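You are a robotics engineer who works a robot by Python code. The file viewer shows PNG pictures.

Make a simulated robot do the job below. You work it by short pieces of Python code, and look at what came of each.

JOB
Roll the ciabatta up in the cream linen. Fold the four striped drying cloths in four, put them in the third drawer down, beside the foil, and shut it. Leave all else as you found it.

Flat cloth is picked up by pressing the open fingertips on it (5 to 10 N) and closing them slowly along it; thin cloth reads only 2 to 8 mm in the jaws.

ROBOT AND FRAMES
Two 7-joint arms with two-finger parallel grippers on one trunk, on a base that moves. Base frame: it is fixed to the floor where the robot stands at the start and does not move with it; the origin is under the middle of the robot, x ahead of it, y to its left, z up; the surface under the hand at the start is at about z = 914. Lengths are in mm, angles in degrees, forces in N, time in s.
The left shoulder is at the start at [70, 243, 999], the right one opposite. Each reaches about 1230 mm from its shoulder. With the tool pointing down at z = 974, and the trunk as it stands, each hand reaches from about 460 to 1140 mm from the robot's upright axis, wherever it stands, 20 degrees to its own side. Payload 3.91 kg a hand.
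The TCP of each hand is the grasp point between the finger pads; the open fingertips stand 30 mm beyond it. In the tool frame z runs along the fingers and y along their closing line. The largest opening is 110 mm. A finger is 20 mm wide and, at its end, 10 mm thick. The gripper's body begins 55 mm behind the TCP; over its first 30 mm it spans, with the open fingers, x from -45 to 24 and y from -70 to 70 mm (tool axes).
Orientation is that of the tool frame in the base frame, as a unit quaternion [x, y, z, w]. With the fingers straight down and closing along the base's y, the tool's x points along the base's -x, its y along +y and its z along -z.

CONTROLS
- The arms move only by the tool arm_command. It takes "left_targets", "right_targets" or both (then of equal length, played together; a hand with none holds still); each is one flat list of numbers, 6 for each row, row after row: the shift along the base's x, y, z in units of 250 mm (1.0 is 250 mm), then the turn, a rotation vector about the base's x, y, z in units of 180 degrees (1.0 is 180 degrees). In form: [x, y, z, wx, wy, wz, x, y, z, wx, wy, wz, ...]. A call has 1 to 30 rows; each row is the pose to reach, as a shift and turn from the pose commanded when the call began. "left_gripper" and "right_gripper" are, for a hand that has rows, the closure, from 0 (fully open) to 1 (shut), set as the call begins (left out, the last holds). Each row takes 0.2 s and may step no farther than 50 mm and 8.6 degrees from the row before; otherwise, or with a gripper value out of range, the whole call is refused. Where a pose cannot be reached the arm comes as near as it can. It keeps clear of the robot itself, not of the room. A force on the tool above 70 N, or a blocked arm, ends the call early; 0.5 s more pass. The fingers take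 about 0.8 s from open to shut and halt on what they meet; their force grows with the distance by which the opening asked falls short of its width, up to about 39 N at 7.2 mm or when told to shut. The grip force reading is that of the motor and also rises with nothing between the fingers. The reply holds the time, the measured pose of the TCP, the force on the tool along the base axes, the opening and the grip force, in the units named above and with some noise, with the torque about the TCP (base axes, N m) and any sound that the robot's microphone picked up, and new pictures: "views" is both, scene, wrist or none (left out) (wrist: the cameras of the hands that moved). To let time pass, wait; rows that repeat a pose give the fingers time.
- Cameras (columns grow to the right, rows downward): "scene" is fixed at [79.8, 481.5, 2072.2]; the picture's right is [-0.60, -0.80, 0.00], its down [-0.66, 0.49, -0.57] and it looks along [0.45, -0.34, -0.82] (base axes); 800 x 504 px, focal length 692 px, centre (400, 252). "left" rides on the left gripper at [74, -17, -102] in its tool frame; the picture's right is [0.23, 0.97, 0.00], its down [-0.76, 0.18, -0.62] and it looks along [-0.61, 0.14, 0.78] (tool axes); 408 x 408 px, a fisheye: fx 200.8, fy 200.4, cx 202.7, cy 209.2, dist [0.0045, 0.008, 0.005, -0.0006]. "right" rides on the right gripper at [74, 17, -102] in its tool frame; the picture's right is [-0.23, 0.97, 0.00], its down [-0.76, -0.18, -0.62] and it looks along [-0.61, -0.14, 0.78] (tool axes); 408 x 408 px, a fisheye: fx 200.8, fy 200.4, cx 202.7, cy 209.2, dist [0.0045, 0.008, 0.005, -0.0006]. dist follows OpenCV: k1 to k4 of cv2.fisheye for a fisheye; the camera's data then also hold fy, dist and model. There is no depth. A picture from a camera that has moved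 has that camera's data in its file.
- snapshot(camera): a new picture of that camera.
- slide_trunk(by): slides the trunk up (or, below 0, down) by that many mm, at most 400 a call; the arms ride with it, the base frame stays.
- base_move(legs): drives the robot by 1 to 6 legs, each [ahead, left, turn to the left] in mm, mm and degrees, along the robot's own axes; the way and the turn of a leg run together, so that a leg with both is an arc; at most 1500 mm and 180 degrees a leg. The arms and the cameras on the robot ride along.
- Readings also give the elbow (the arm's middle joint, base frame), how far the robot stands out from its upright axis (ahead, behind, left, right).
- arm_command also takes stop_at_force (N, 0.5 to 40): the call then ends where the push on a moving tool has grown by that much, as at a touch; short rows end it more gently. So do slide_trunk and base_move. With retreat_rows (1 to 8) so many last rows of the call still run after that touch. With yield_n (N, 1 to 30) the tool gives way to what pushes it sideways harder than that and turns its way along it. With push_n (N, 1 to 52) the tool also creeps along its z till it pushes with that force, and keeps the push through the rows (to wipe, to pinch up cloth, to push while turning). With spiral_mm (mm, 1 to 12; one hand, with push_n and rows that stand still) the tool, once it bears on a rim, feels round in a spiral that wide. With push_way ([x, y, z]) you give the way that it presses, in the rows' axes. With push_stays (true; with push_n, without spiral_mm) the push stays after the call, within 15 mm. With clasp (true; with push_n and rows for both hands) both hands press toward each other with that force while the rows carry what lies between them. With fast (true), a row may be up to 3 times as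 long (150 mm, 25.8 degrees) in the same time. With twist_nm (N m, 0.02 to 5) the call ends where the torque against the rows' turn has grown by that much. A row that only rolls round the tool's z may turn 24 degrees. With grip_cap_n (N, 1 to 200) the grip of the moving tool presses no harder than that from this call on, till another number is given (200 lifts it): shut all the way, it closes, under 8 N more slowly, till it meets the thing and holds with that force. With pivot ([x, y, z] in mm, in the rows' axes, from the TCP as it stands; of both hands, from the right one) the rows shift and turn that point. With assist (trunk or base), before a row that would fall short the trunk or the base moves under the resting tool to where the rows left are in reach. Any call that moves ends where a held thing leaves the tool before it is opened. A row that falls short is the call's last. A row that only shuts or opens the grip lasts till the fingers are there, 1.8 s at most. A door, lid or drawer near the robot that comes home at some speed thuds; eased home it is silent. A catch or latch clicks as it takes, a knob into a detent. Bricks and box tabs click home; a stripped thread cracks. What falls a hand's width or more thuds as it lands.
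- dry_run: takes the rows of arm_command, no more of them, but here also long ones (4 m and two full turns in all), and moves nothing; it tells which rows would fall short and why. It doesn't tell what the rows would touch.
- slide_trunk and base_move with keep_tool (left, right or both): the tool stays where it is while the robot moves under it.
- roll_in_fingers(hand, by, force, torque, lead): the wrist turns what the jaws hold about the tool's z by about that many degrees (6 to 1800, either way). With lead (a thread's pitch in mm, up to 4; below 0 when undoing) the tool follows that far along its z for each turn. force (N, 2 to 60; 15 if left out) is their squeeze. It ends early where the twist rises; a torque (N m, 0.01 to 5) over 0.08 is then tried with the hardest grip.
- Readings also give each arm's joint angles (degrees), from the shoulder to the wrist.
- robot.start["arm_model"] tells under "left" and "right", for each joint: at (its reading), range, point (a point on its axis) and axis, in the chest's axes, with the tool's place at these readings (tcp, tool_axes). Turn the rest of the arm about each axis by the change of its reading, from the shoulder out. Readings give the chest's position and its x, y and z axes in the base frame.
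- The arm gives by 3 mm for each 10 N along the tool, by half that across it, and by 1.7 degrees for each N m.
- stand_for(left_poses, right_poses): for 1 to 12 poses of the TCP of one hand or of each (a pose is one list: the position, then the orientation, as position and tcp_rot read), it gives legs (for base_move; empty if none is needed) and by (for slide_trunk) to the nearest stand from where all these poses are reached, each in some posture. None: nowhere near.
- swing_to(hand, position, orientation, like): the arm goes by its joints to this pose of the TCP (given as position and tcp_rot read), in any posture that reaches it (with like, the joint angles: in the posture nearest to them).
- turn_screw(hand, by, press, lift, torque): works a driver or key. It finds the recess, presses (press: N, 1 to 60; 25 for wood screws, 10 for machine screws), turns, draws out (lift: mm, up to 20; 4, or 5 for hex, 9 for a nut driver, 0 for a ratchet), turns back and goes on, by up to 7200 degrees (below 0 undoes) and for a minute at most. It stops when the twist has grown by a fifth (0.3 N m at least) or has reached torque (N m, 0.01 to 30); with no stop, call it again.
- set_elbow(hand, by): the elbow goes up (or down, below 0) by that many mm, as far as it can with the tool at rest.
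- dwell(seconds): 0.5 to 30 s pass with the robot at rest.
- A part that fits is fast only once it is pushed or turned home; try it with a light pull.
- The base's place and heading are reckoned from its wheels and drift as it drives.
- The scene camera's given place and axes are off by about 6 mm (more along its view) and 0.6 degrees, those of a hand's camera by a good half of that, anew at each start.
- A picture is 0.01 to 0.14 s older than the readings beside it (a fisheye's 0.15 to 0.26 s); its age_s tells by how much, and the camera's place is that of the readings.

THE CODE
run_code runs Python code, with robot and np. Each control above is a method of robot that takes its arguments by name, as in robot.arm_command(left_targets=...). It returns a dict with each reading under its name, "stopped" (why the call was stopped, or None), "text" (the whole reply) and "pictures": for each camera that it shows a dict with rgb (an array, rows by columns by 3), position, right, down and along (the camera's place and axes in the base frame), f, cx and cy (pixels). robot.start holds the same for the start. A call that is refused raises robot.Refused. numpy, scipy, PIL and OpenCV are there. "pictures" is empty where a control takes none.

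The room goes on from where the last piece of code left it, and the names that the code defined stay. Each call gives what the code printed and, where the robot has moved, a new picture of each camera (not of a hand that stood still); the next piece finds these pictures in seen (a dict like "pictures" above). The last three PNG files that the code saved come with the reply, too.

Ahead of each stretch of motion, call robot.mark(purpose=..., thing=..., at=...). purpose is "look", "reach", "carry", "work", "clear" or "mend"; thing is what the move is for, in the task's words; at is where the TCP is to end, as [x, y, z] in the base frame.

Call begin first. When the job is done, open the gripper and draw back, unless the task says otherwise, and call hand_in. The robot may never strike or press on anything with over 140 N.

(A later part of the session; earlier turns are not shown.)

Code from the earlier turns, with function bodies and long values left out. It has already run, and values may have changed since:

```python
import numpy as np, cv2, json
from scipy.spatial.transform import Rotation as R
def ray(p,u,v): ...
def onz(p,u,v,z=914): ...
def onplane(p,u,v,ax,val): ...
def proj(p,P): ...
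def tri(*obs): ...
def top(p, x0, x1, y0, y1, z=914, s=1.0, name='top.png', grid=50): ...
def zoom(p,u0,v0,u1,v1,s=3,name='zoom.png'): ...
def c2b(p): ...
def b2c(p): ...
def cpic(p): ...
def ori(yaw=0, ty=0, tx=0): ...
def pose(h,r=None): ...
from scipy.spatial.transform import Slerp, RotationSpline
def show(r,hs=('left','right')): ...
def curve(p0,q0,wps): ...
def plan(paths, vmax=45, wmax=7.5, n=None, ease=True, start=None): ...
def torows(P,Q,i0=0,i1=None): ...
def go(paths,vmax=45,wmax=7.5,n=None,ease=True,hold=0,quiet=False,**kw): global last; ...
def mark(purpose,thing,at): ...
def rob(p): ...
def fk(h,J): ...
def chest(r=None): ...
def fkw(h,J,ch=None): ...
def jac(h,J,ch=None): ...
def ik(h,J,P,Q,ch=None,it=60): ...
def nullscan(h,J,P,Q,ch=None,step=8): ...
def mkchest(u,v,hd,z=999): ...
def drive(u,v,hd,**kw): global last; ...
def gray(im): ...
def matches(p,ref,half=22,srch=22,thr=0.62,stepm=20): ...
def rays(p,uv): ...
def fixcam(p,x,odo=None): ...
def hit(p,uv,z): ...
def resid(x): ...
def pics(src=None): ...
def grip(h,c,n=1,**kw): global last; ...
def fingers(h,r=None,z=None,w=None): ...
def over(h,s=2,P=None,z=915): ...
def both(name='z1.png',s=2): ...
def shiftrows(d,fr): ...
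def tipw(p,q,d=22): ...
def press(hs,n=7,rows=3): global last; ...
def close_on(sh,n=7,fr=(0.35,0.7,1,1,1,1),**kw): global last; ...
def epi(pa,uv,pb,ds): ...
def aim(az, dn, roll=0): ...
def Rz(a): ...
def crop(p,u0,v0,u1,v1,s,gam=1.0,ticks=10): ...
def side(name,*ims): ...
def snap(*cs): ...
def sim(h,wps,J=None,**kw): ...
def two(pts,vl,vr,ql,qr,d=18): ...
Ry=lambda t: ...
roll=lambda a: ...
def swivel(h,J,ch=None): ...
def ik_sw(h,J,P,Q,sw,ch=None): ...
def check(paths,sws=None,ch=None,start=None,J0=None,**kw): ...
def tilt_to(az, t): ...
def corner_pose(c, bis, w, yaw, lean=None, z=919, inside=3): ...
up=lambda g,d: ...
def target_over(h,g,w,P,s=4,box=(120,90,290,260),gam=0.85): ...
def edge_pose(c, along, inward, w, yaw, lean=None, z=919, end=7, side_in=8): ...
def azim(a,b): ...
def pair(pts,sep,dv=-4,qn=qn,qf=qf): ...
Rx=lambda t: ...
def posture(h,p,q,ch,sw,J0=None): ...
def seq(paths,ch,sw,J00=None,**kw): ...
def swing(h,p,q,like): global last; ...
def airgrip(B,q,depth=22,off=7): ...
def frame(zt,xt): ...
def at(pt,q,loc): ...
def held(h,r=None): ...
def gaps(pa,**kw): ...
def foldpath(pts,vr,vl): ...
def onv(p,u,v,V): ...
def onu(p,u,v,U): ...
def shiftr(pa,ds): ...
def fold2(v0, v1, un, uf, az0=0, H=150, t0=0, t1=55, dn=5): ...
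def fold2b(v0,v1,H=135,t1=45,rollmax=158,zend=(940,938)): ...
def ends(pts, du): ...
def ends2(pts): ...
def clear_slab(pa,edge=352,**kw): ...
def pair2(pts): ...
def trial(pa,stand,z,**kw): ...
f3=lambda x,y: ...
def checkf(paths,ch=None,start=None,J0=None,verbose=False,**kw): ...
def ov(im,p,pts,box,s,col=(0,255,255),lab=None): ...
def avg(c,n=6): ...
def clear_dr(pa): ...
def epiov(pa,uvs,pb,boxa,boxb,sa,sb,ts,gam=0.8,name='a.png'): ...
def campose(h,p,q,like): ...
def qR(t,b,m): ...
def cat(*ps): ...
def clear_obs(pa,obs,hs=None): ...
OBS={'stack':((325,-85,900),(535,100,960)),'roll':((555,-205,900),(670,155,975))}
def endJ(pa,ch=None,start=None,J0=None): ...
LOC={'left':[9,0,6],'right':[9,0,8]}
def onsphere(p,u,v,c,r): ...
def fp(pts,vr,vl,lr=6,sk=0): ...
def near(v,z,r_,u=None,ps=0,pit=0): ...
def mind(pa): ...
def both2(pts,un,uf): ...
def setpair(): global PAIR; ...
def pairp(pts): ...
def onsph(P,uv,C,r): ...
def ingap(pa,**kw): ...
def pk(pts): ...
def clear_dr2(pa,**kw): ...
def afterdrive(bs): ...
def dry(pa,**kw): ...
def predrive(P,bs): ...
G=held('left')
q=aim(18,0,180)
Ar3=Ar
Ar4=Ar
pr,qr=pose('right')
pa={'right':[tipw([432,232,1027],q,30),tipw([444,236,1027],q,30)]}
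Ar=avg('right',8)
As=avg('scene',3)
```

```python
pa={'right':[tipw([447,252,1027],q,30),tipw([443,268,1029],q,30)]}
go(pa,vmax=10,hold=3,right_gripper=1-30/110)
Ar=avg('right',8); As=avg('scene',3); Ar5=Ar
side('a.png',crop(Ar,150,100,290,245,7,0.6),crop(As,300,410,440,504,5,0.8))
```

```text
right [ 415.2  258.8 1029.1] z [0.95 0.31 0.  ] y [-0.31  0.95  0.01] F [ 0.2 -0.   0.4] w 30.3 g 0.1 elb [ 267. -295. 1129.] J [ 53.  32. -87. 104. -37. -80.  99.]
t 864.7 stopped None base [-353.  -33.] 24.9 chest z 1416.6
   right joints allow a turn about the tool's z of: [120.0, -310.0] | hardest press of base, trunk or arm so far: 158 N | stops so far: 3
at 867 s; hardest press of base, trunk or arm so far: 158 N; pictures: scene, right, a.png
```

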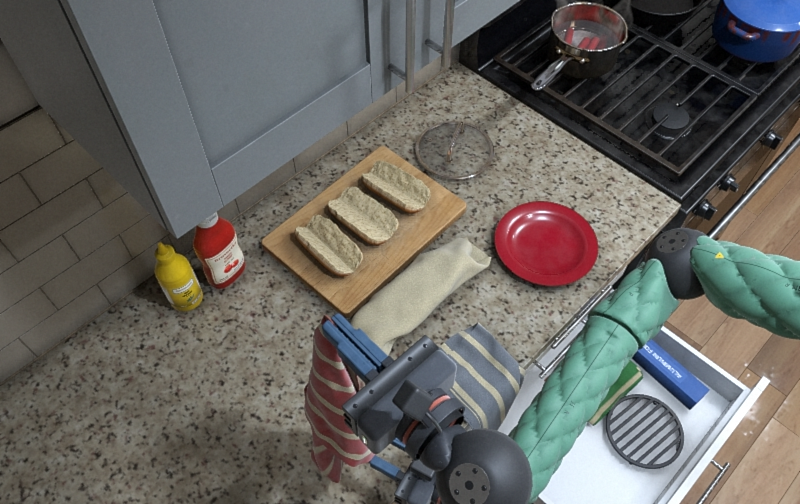

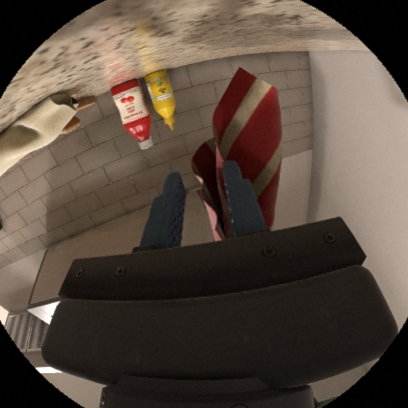

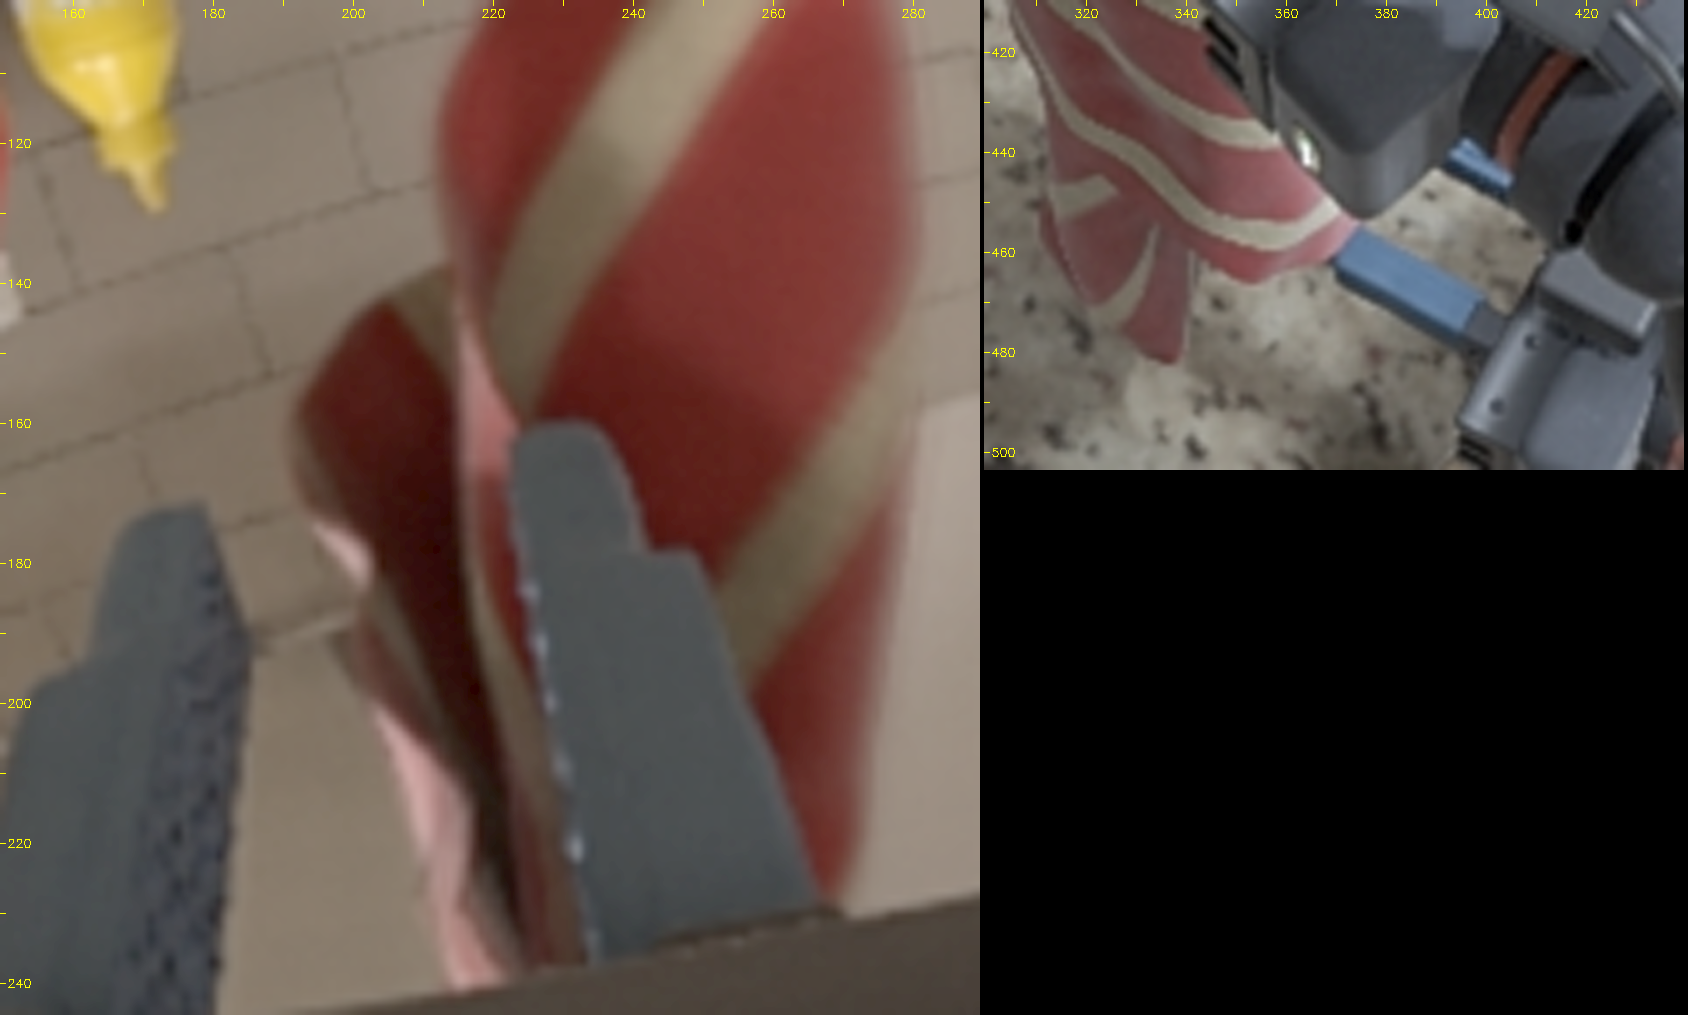

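```python
q=aim(38,0,180)
pa={'right':[tipw([425,250,1027],aim(21,0,180),30),tipw([398,232,1036],aim(30,0,180),30),tipw([396,234,1057],q,30)]}
checkf(pa); clear_obs(pa,OBS); clear_slab(pa,edge=368)
mark('mend','red striped cloth, second corner',pa['right'][-1][0])
go(pa,vmax=14,wmax=4,hold=4,right_gripper=1-24/110)
robot.dwell(seconds=1.0)
Ar=avg('right',10); As=avg('scene',3); Ar6=Ar
side('a.png',crop(Ar,140,80,280,245,7,0.6),crop(As,300,410,440,504,5,0.8))
```

```text
right free end [ 55.  43. -91. 114. -40. -62. 103.] min [ 52.  32. -91. 103. -40. -80.  99.] max [ 55.  43. -87. 114. -37. -62. 103.] elb [ 275. -385. 1176.] []
right stack 27; right roll 174; 
right body clearance to the slab 26
right [ 371.9  215.3 1056.3] z [ 0.79  0.61 -0.  ] y [-0.61  0.79 -0.01] F [ 0.1 -0.5  0. ] w 24.3 g 0.0 elb [ 270. -389. 1175.] J [ 55.  43. -90. 115. -40. -63. 102.]
t 870.5 stopped None base [-353.  -33.] 24.9 chest z 1416.2
   right joints allow a turn about the tool's z of: [180.0, -310.0] | hardest press of base, trunk or arm so far: 158 N | stops so far: 3
at 872 s; hardest press of base, trunk or arm so far: 158 N; pictures: scene, right, left, a.png
```

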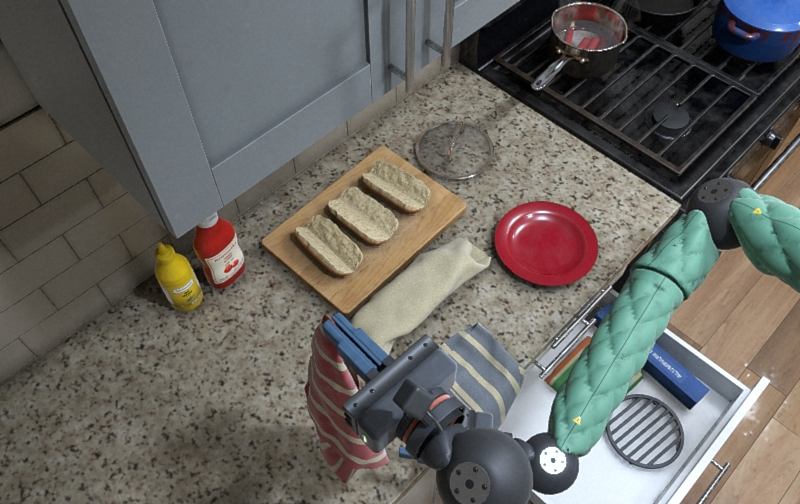

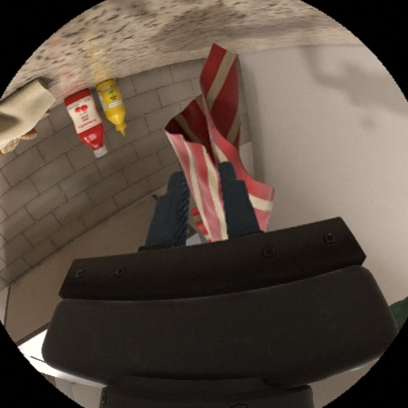

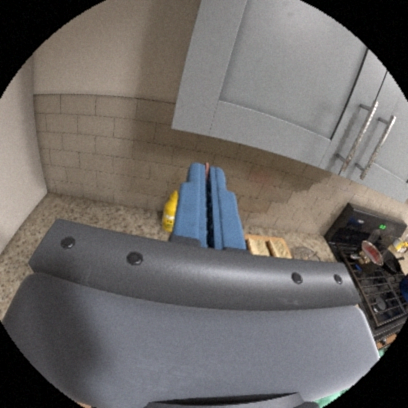

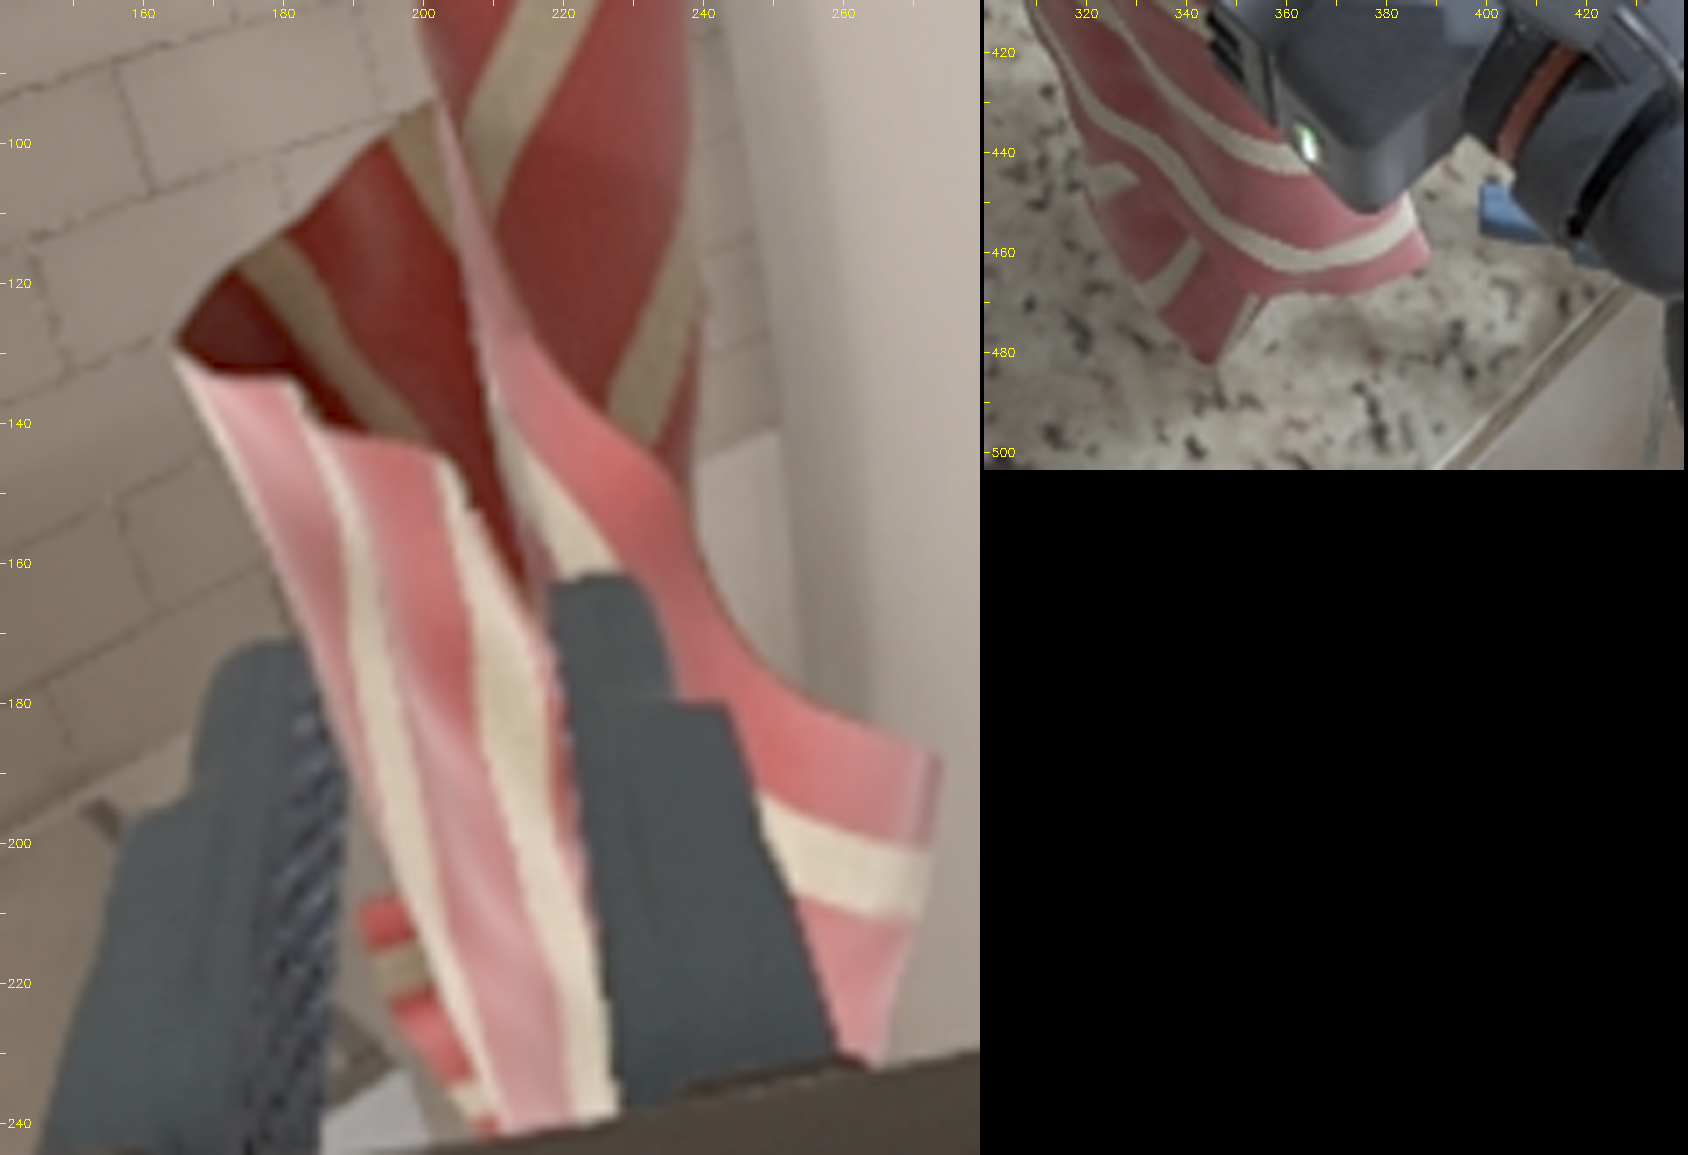

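```python
B,e=tri((Ar6,207.5,152),(Ar3,208,173)); print('corner',B,e,np.linalg.norm(B-G).round())
print('wave',tri((Ar6,204,145),(Ar3,210.5,164.5)),'w2',tri((Ar6,185,140),(Ar3,199.5,157)),'hem',tri((Ar6,218,172),(Ar3,224,198)),tri((Ar6,214,163),(Ar3,215,188)))
pr,qr=pose('right'); print('in tool',np.round(qr.inv().apply(B-pr)))
for uv in((218,172),(214,163),(211,150),(236,148),(213,125)):
    o,d=ray(Ar6,*uv); print(uv,[np.round(qr.inv().apply(o+t*d-pr)).tolist() for t in(170,180,190,200)])
print('lip apex',tri((Ar6,236,148),(As,389,461)))
```

```text
corner [ 411.5  253.7 1045.9] [1.0, 1.0] 396.0
wave (array([ 424.2,  260.7, 1044.8]), [0.4, 0.4]) w2 (array([ 448.7,  257.4, 1043. ]), [1.3, 1.3]) hem (array([ 411.4,  261.8, 1072.7]), [2.2, 2.2]) (array([ 406.3,  254.9, 1057.3]), [0.6, 0.6])
in tool [10.  6. 55.]
(218, 172) [[-6.0, 12.0, 45.0], [-11.0, 11.0, 54.0], [-16.0, 11.0, 63.0], [-21.0, 11.0, 71.0]]
(214, 163) [[1.0, 10.0, 49.0], [-3.0, 10.0, 58.0], [-8.0, 9.0, 67.0], [-12.0, 9.0, 76.0]]
(211, 150) [[11.0, 10.0, 53.0], [7.0, 9.0, 62.0], [4.0, 9.0, 72.0], [0.0, 8.0, 81.0]]
(236, 148) [[9.0, 31.0, 52.0], [5.0, 31.0, 61.0], [1.0, 32.0, 70.0], [-2.0, 33.0, 80.0]]
(213, 125) [[30.0, 16.0, 60.0], [28.0, 16.0, 69.0], [25.0, 16.0, 79.0], [23.0, 16.0, 89.0]]
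lip apex (array([ 385.7,  258.1, 1042.2]), [4.1, 4.1])
at 872 s; hardest press of base, trunk or arm so far: 158 N; pictures: none, as the robot has not moved
```

```python
pa={'right':[(pr+qr.apply([2,5,14]),qr),(pr+qr.apply([2,6,47]),qr)]}
clear_slab(pa,edge=368)
mark('reach','red striped cloth, second corner',pa['right'][-1][0])
go(pa,vmax=10,hold=3)
Ar=avg('right',8); As=avg('scene',3)
side('a.png',crop(Ar,140,100,280,245,7,0.6),crop(As,300,410,440,504,5,0.8))
```

```text
right body clearance to the slab 41
right [ 404.4  249.2 1054.4] z [ 0.79  0.61 -0.  ] y [-0.61  0.79 -0.01] F [-0.2 -0.2  0.2] w 24.3 g 0.1 elb [ 281. -357. 1177.] J [ 57.  40. -90. 110. -38. -61. 102.]
t 873.7 stopped None base [-353.  -33.] 24.9 chest z 1415.9
   right joints allow a turn about the tool's z of: [180.0, -310.0] | hardest press of base, trunk or arm so far: 158 N | stops so far: 3
at 874 s; hardest press of base, trunk or arm so far: 158 N; pictures: scene, right, left, a.png
```

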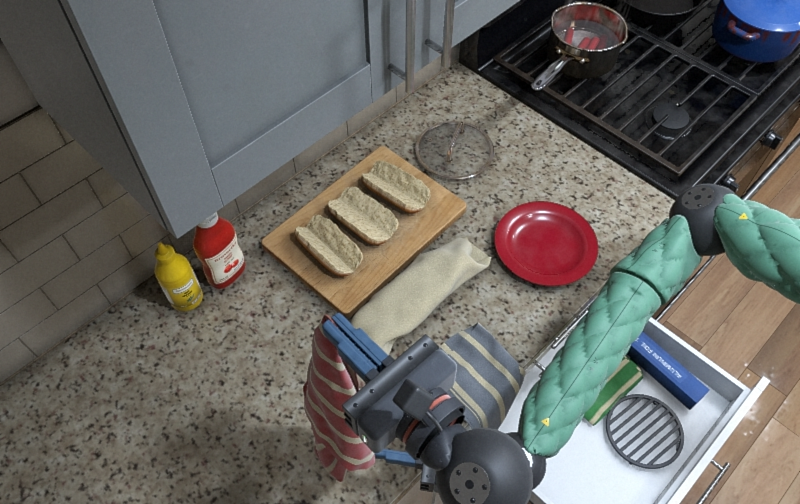

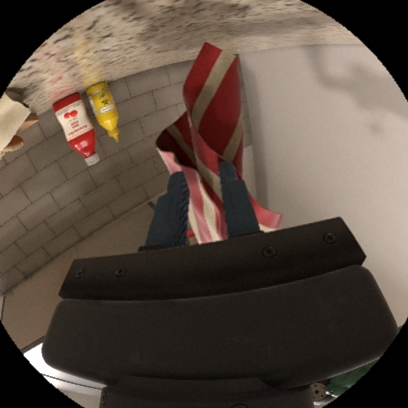

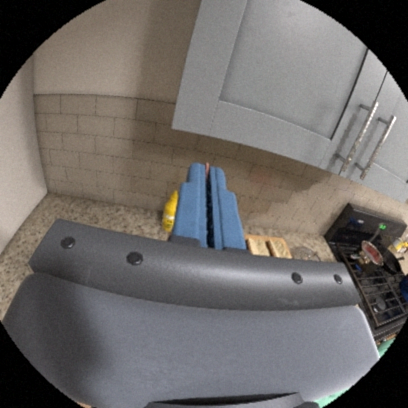

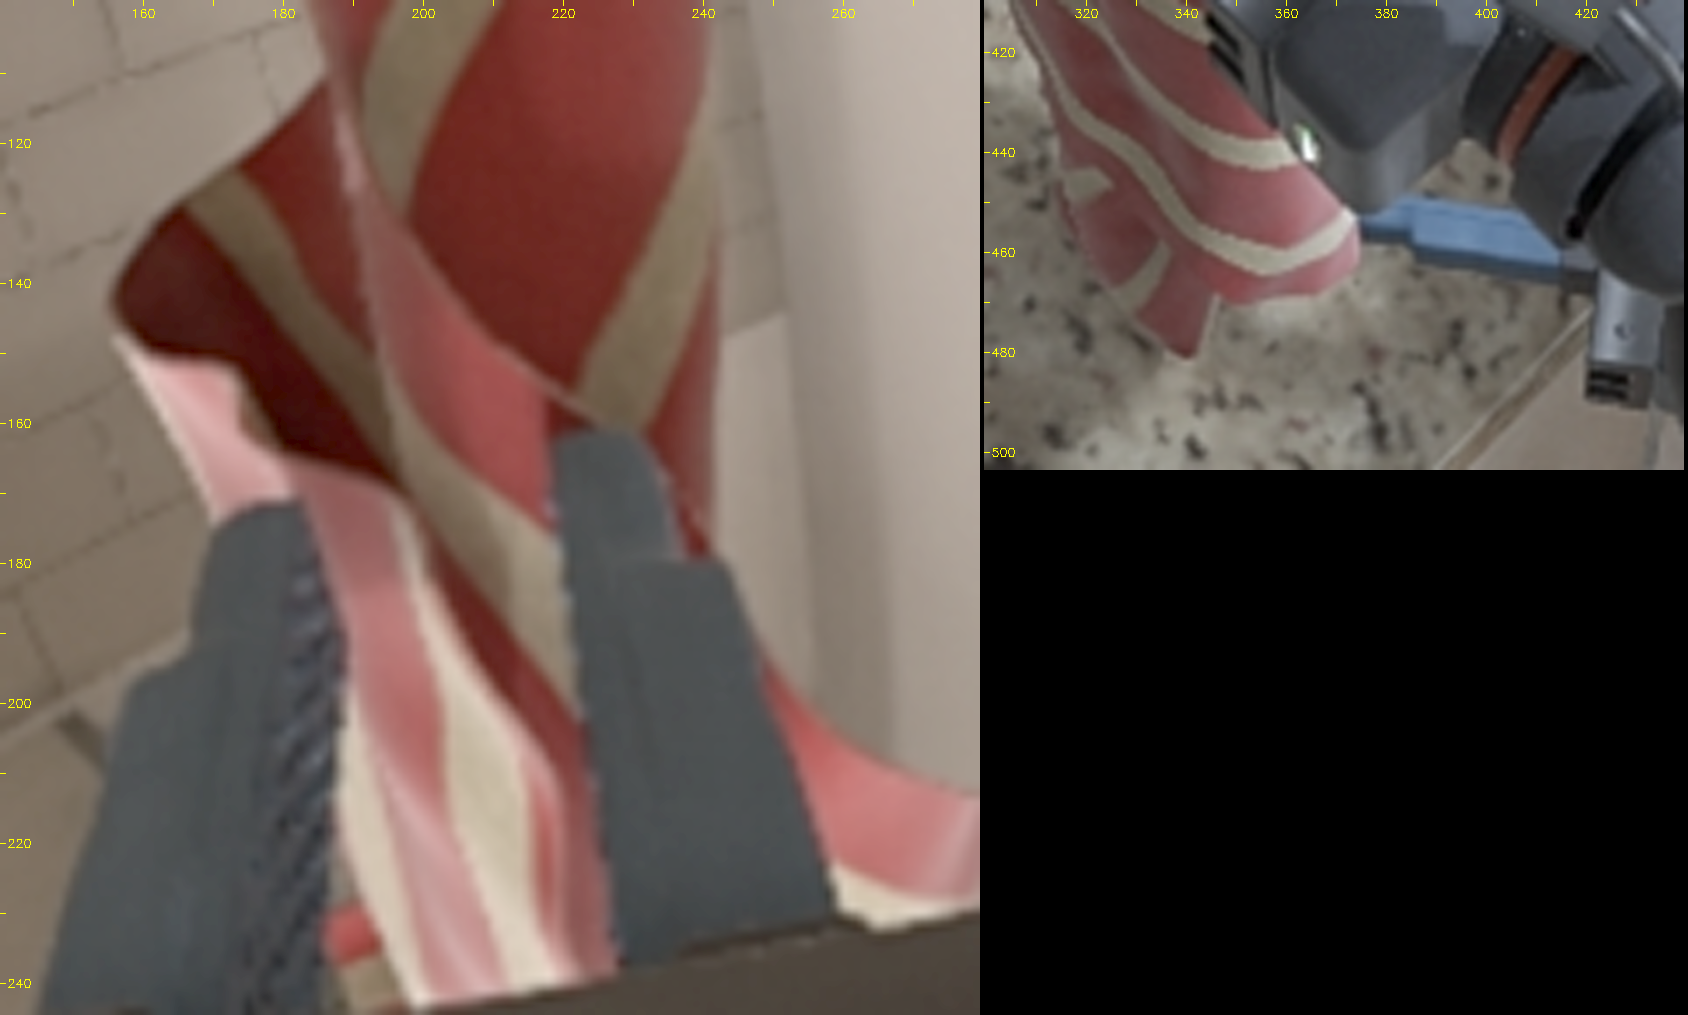

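```python
pr,qr=pose('right'); o,d=ray(Ar,201,184); oo=qr.inv().apply(o-pr); dd=qr.inv().apply(d)
for x in(6,8,10): print(np.round(oo+dd*(x-oo[0])/dd[0],1))
Pc=oo+dd*(8-oo[0])/dd[0]; adv=float(np.clip(Pc[2]-7,0,6)); print(adv)
go({'right':[(pr+qr.apply([0,0,adv]),qr)]},n=1,hold=1,quiet=True)
grip('right',1,n=5,grip_cap_n=200)
Ar=avg('right',6)
side('a.png',crop(Ar,140,100,280,245,6,0.6))
```

```text
[ 6.  -0.4 11. ]
[8.  0.1 7.6]
[10.   0.6  4.3]
0.625516683382159
right [ 405.2  249.4 1054.7] z [ 0.79  0.61 -0.  ] y [-0.61  0.79 -0.01] F [0.2 0.1 0.3] w 1.9 g 38.9 elb [ 281. -357. 1177.] J [ 57.  40. -90. 110. -38. -61. 102.]
t 876.5 stopped None base [-353.  -33.] 24.9 chest z 1415.9
   right joints allow a turn about the tool's z of: [180.0, -310.0] | hardest press of base, trunk or arm so far: 158 N | stops so far: 3
at 878 s; hardest press of base, trunk or arm so far: 158 N; pictures: scene, right, a.png
```

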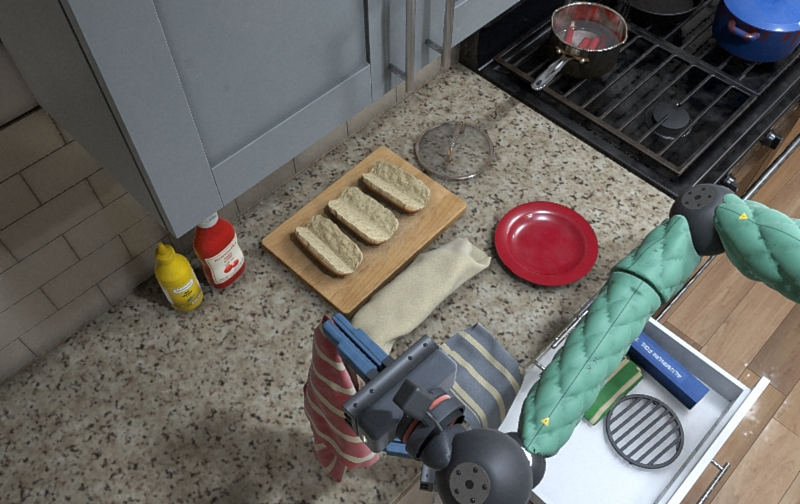

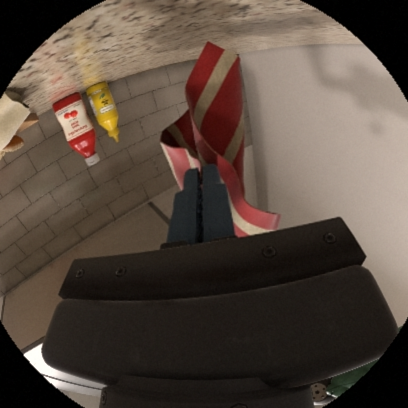

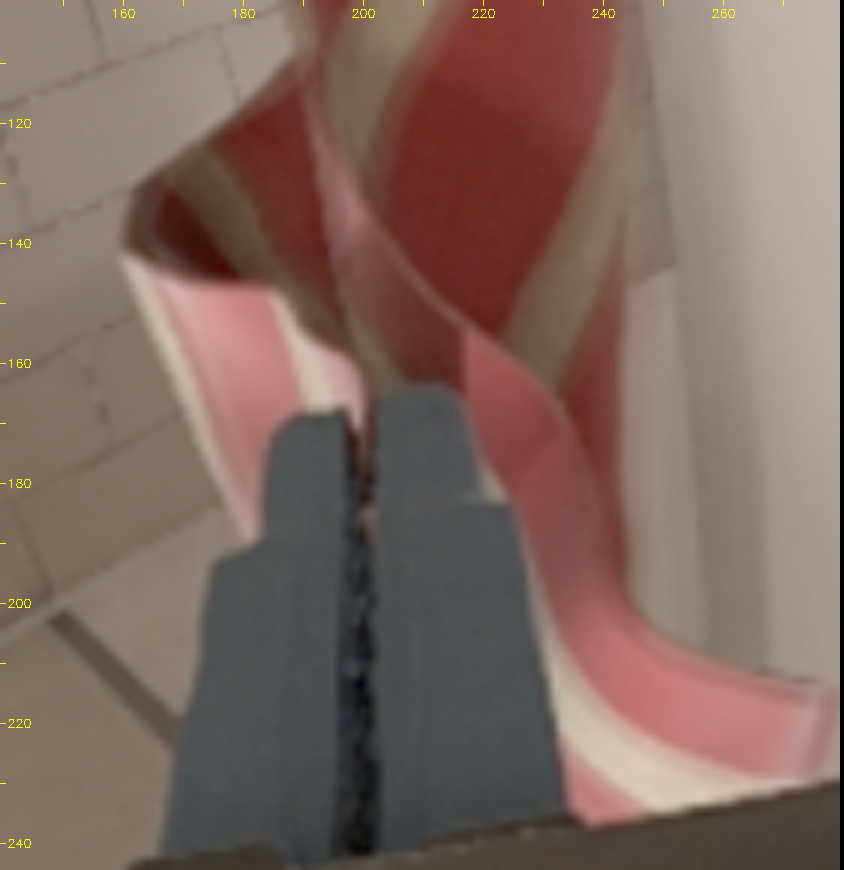

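```python
print(held('left').round(),held('right').round())
end=fp([(335,1330,-24)],170,556)
def mid(h,f,pt):
    q0=pose(h)[1]; q1=end[h][0][1]
    return at(pt,Slerp([0,1],R.concatenate([q0,q1]))(f),LOC[h])
pa={'left':[mid('left',.2,[410,340,1445]),mid('left',.5,[385,430,1430]),mid('left',.8,[355,510,1375]),end['left'][0]],
    'right':[mid('right',.2,[400,222,1130]),mid('right',.5,[375,185,1235]),mid('right',.8,[350,168,1305]),end['right'][0]]}
checkf(pa,verbose=True); print(gaps(pa)); mind(pa); dry(pa)
```

```text
[ 420.  289. 1440.] [ 412.  254. 1046.]
left free end [  55.   26.  -22.   99.   51. -113.  -81.] min [  55.   26.  -55.   99.    6. -113. -125.] max [ 62.  28. -22. 116.  51. -56. -81.] elb [-100.  596. 1159.] ['J6']
[[  62   28  -55  116    6  -56 -125  -85  612 1204  224  290 1431]
 [  62   27  -50  116   14  -70 -118  -79  609 1206  219  305 1470]
 [  62   27  -43  114   25  -84 -109  -80  609 1206  220  351 1513]
 [  60   27  -35  110   35  -97  -99  -84  609 1199  229  415 1538]
 [  57   27  -28  104   44 -107  -89  -94  604 1177  243  492 1530]
 [  55   26  -22   99   51 -113  -81 -100  596 1159  255  557 1509]]
right free end [ 110.   39. -102.  120.   79.  -84.   17.] min [  57.   39. -102.  108.  -38.  -84.   17.] max [110.  49. -90. 126.  79. -58. 103.] elb [ 329. -333. 1560.] []
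[[  57   39  -90  108  -38  -60  103  285 -352 1174  255  133 1055]
 [  67   45  -93  118  -15  -58   84  310 -387 1258  256  102 1166]
 [  84   49  -97  125   17  -60   63  325 -408 1369  255   83 1298]
 [  97   48 -100  126   45  -66   43  328 -402 1460  254   90 1404]
 [ 106   44 -101  123   67  -75   27  328 -372 1525  254  121 1478]
 [ 110   39 -102  120   79  -84   17  329 -333 1560  254  160 1511]]
[396. 385. 364. 344. 328. 316. 311. 311. 316. 321. 330. 342. 355. 368. 381. 386.]
hand to hand 209
every row is in reach
at 878 s; hardest press of base, trunk or arm so far: 158 N; pictures: scene
```

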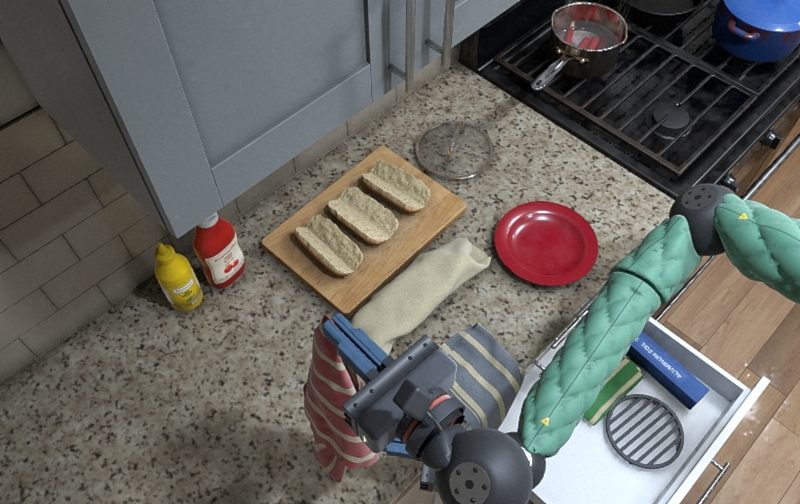

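```python
end=fp([(330,1320,-33)],170,556)
pa={'left':[mid('left',.2,[410,340,1442]),mid('left',.5,[385,430,1425]),mid('left',.8,[352,510,1365]),end['left'][0]],
    'right':[mid('right',.2,[400,222,1130]),mid('right',.5,[375,185,1235]),mid('right',.8,[348,168,1298]),end['right'][0]]}
checkf(pa)
mark('work','red striped cloth',end['right'][0][0])
go(pa,vmax=34,wmax=7,hold=3)
robot.dwell(seconds=0.8)
Ar=avg('right',4); As=avg('scene',3); Al=avg('left',4)
```

```text
left free end [  51.   28.  -21.  103.   51. -103.  -80.] min [  51.   28.  -55.  103.    6. -103. -125.] max [ 62.  29. -21. 116.  51. -56. -80.] elb [-135.  606. 1138.] []
right free end [ 107.   39. -101.  123.   68.  -89.   22.] min [  57.   39. -101.  108.  -38.  -89.   22.] max [107.  48. -90. 127.  68. -60. 103.] elb [ 336. -323. 1539.] []
left [ 326.   548.6 1324.9] z [ 0.54 -0.05 -0.84] y [0.84 0.   0.54] F [1.  0.1 0.5] w 1.9 g 39.1 elb [-150.  621. 1153.] J [  52.   31.  -24.  105.   53. -102.  -78.]
right [ 325.7  178.8 1327.2] z [ 0.55  0.09 -0.83] y [-0.84  0.06 -0.54] F [ 0.1 -0.2 -0.2] w 1.9 g 38.6 elb [ 330. -328. 1543.] J [ 108.   39. -100.  124.   68.  -89.   23.]
t 882.6 stopped None base [-353.  -33.] 24.9 chest z 1416.0
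   left joints allow a turn about the tool's z of: [100.0, -260.0] | right joints allow a turn about the tool's z of: [160.0, -200.0] | hardest press of base, trunk or arm so far: 158 N | stops so far: 3
at 884 s; hardest press of base, trunk or arm so far: 158 N; pictures: scene, right, left
```

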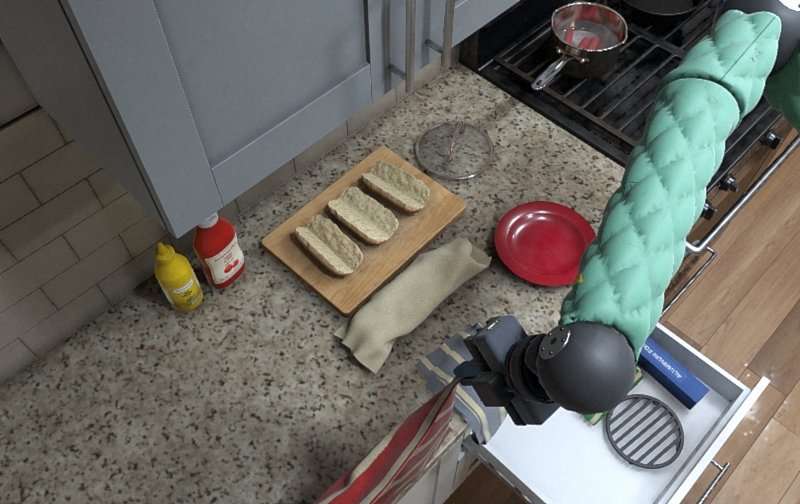

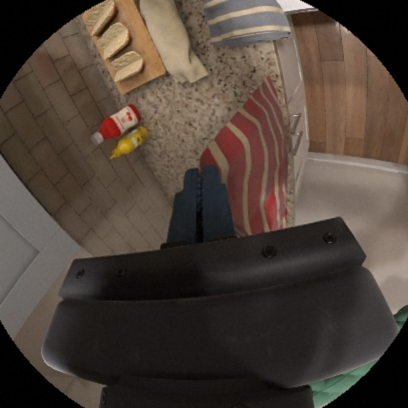

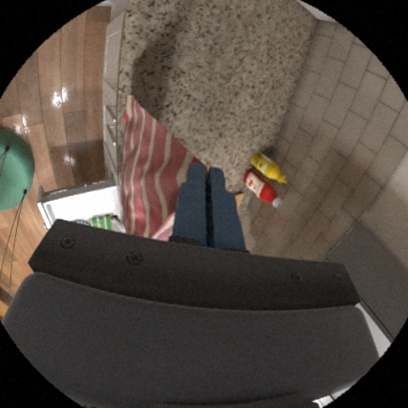

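```python
a=top(Ar,250,480,40,560,z=914,s=1.6,name=None,grid=25); b=top(Al,250,480,240,760,z=914,s=1.6,name=None,grid=25)
side('a.png',a,b)
print('R low',onsph(Ar,(268,75),held('right'),288),[onz(Ar,268,75,z) for z in(1035,1045)],'L low',[onz(Al,129,95,z) for z in(1035,1045)])
```

```text
R low [ 207.   70. 1560.] [array([ 359.2,  157.6, 1035. ]), array([ 356.3,  156. , 1045. ])] L low [array([ 353.7,  547.6, 1035. ]), array([ 351.3,  549.7, 1045. ])]
at 884 s; hardest press of base, trunk or arm so far: 158 N; pictures: a.png
```

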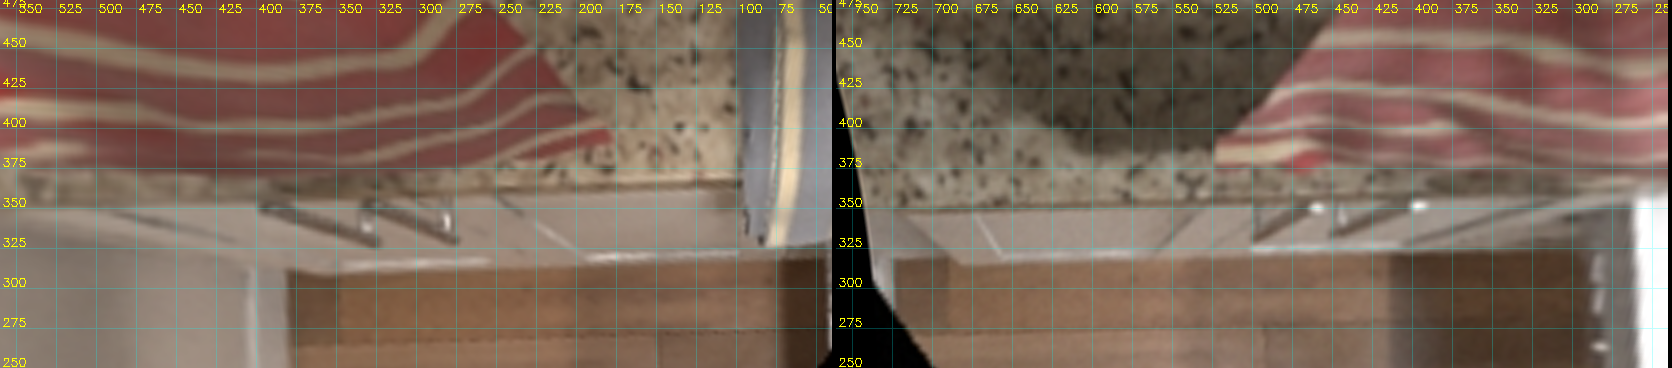

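```python
pa=fp([(308,1300,-26)],168,556); checkf(pa)
mark('work','red striped cloth',fp([(586,1003,-10)],165,554)['right'][0][0])
go(pa,vmax=14,wmax=4,quiet=True)
last=robot.slide_trunk(by=-150); show(last)
lay=cat(fp([(348,1122,-24),(420,1092,-16),(495,1052,-12)],165,554),fp([(579,1003,-10)],165,554,sk=6))
checkf(lay); print(gaps(lay)); clear_obs(lay,OBS); dry(lay)
```

```text
right free end [105.  39. -99. 124.  73. -87.  21.] min [ 105.   39. -101.  123.   68.  -89.   21.] max [107.  39. -99. 124.  73. -87.  22.] elb [ 338. -326. 1526.] []
left free end [  52.   32.  -25.  104.   55. -107.  -77.] min [  52.   31.  -25.  103.   53. -107.  -79.] max [  52.   32.  -24.  104.   55. -102.  -77.] elb [-152.  627. 1151.] []
left [ 305.   546.4 1156.8] z [ 0.44 -0.05 -0.9 ] y [ 0.9  -0.01  0.44] F [1.  0.1 0.7] w 1.9 g 38.8 elb [-173.  649. 1028.] J [  54.   36.  -30.  105.   59. -104.  -74.]
right [ 303.7  175.5 1158.8] z [ 0.44  0.09 -0.89] y [-0.9   0.04 -0.44] F [ 0.1 -0.  -0.2] w 1.9 g 39.1 elb [ 333. -331. 1382.] J [ 106.   40. -100.  125.   73.  -87.   22.]
t 888.8 stopped None base [-353.  -33.] 24.9 chest z 1266.5
   hardest press of base, trunk or arm so far: 158 N | stops so far: 3
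right free end [  92.   37. -101.   83.   85.  -72.  -17.] min [  92.   37. -101.   83.   73.  -87.  -17.] max [ 105.   42. -100.  124.   85.  -72.   21.] elb [ 352. -299. 1277.] []
left free end [ 71.  10. -45.  44.  50. -92. -93.] min [  54.   10.  -45.   44.   50. -103.  -93.] max [ 71.  35. -30. 104.  59. -92. -75.] elb [  48.  498. 1116.] []
[388. 388. 389. 389. 389. 389. 389. 389. 389.]
right stack 102; right roll 84; left stack 414; left roll 359; 
every row is in reach
at 889 s; hardest press of base, trunk or arm so far: 158 N; pictures: scene, right, left
```

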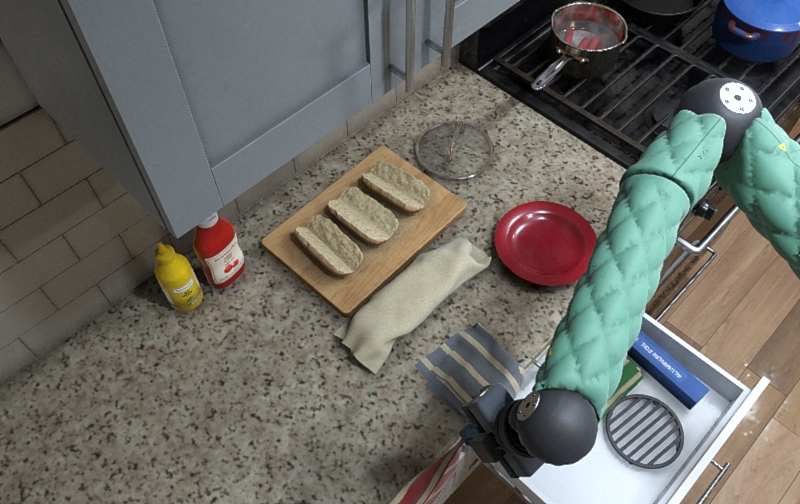

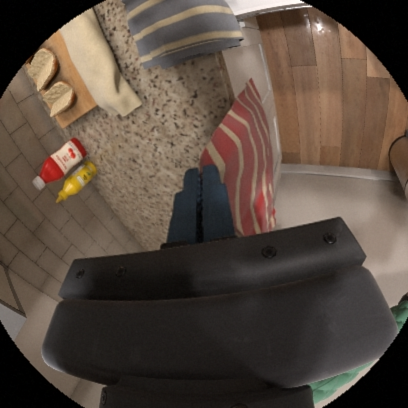

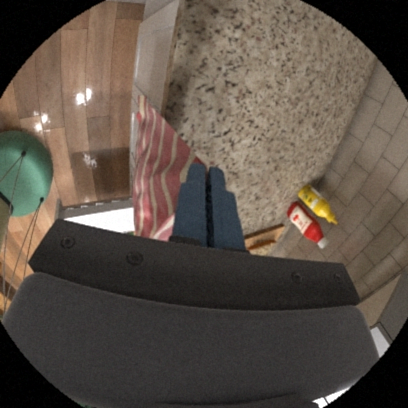

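```python
lay=cat(fp([(348,1122,-24),(420,1092,-16),(495,1052,-12)],165,554),fp([(574,1004,-10)],165,554,sk=6))
go(lay,vmax=24,wmax=5,hold=2)
Ar=avg('right',6); As=avg('scene',3); Al=avg('left',6)
a=top(Ar,300,600,110,400,z=914,s=2.6,name=None,grid=25); b=top(Al,300,600,320,610,z=914,s=2.6,name=None,grid=25)
side('a.png',b,a)
```

```text
right [ 579.2  173.  1012.7] z [ 0.17  0.1  -0.98] y [-0.98  0.02 -0.17] F [-0.1 -0.1  0. ] w 1.9 g 38.6 elb [ 349. -312. 1284.] J [  93.   38. -101.   86.   84.  -72.  -15.]
left [ 568.   543.8 1009.8] z [ 0.17 -0.05 -0.98] y [0.98 0.   0.17] F [0.7 0.4 0.8] w 1.9 g 38.8 elb [  30.  517. 1112.] J [ 71.  13. -47.  50.  53. -93. -90.]
t 893.7 stopped None base [-353.  -33.] 24.9 chest z 1264.9
   left joints allow a turn about the tool's z of: [80.0, -280.0] | right joints allow a turn about the tool's z of: [190.0, -150.0] | hardest press of base, trunk or arm so far: 158 N | stops so far: 3
at 894 s; hardest press of base, trunk or arm so far: 158 N; pictures: scene, right, left, a.png
```

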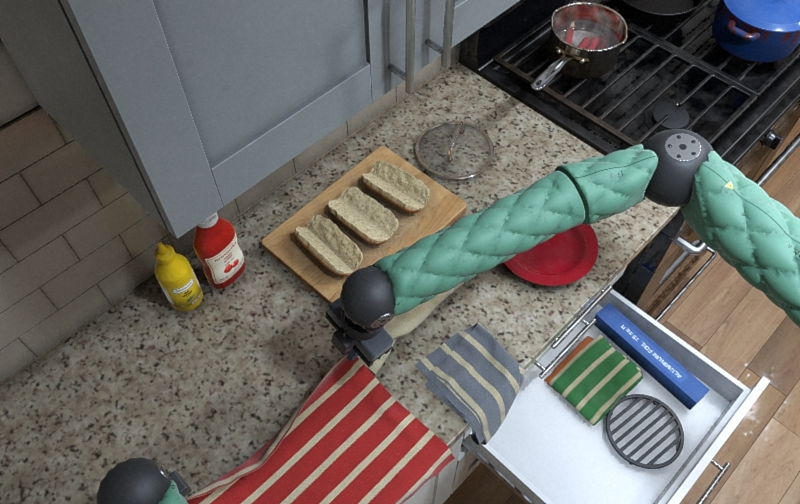

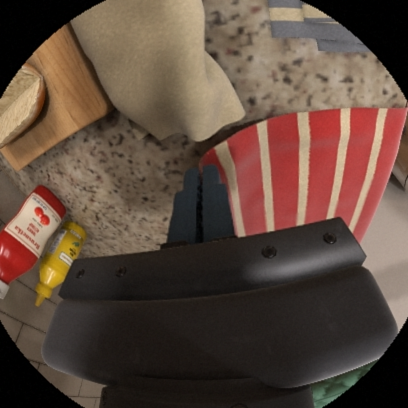

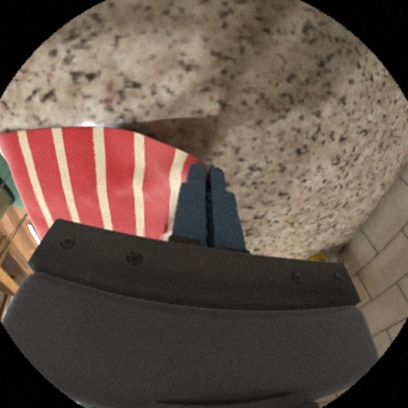

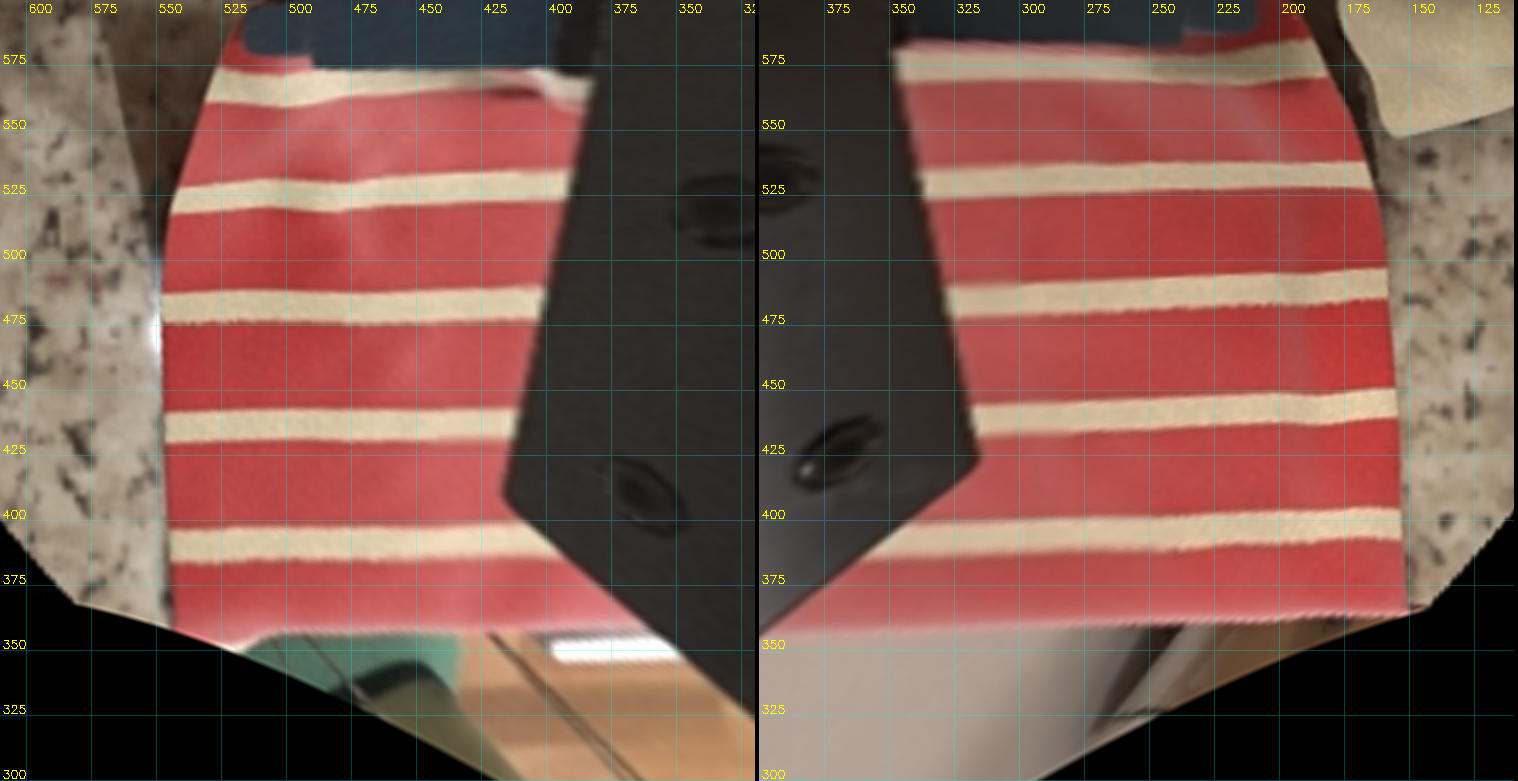

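```python
As=avg('scene',8)
side('a.png',crop(As,380,400,480,504,9,0.8),top(As,300,560,110,300,z=914,s=3.6,name=None,grid=25))
```

```text
at 894 s; hardest press of base, trunk or arm so far: 158 N; pictures: a.png
```

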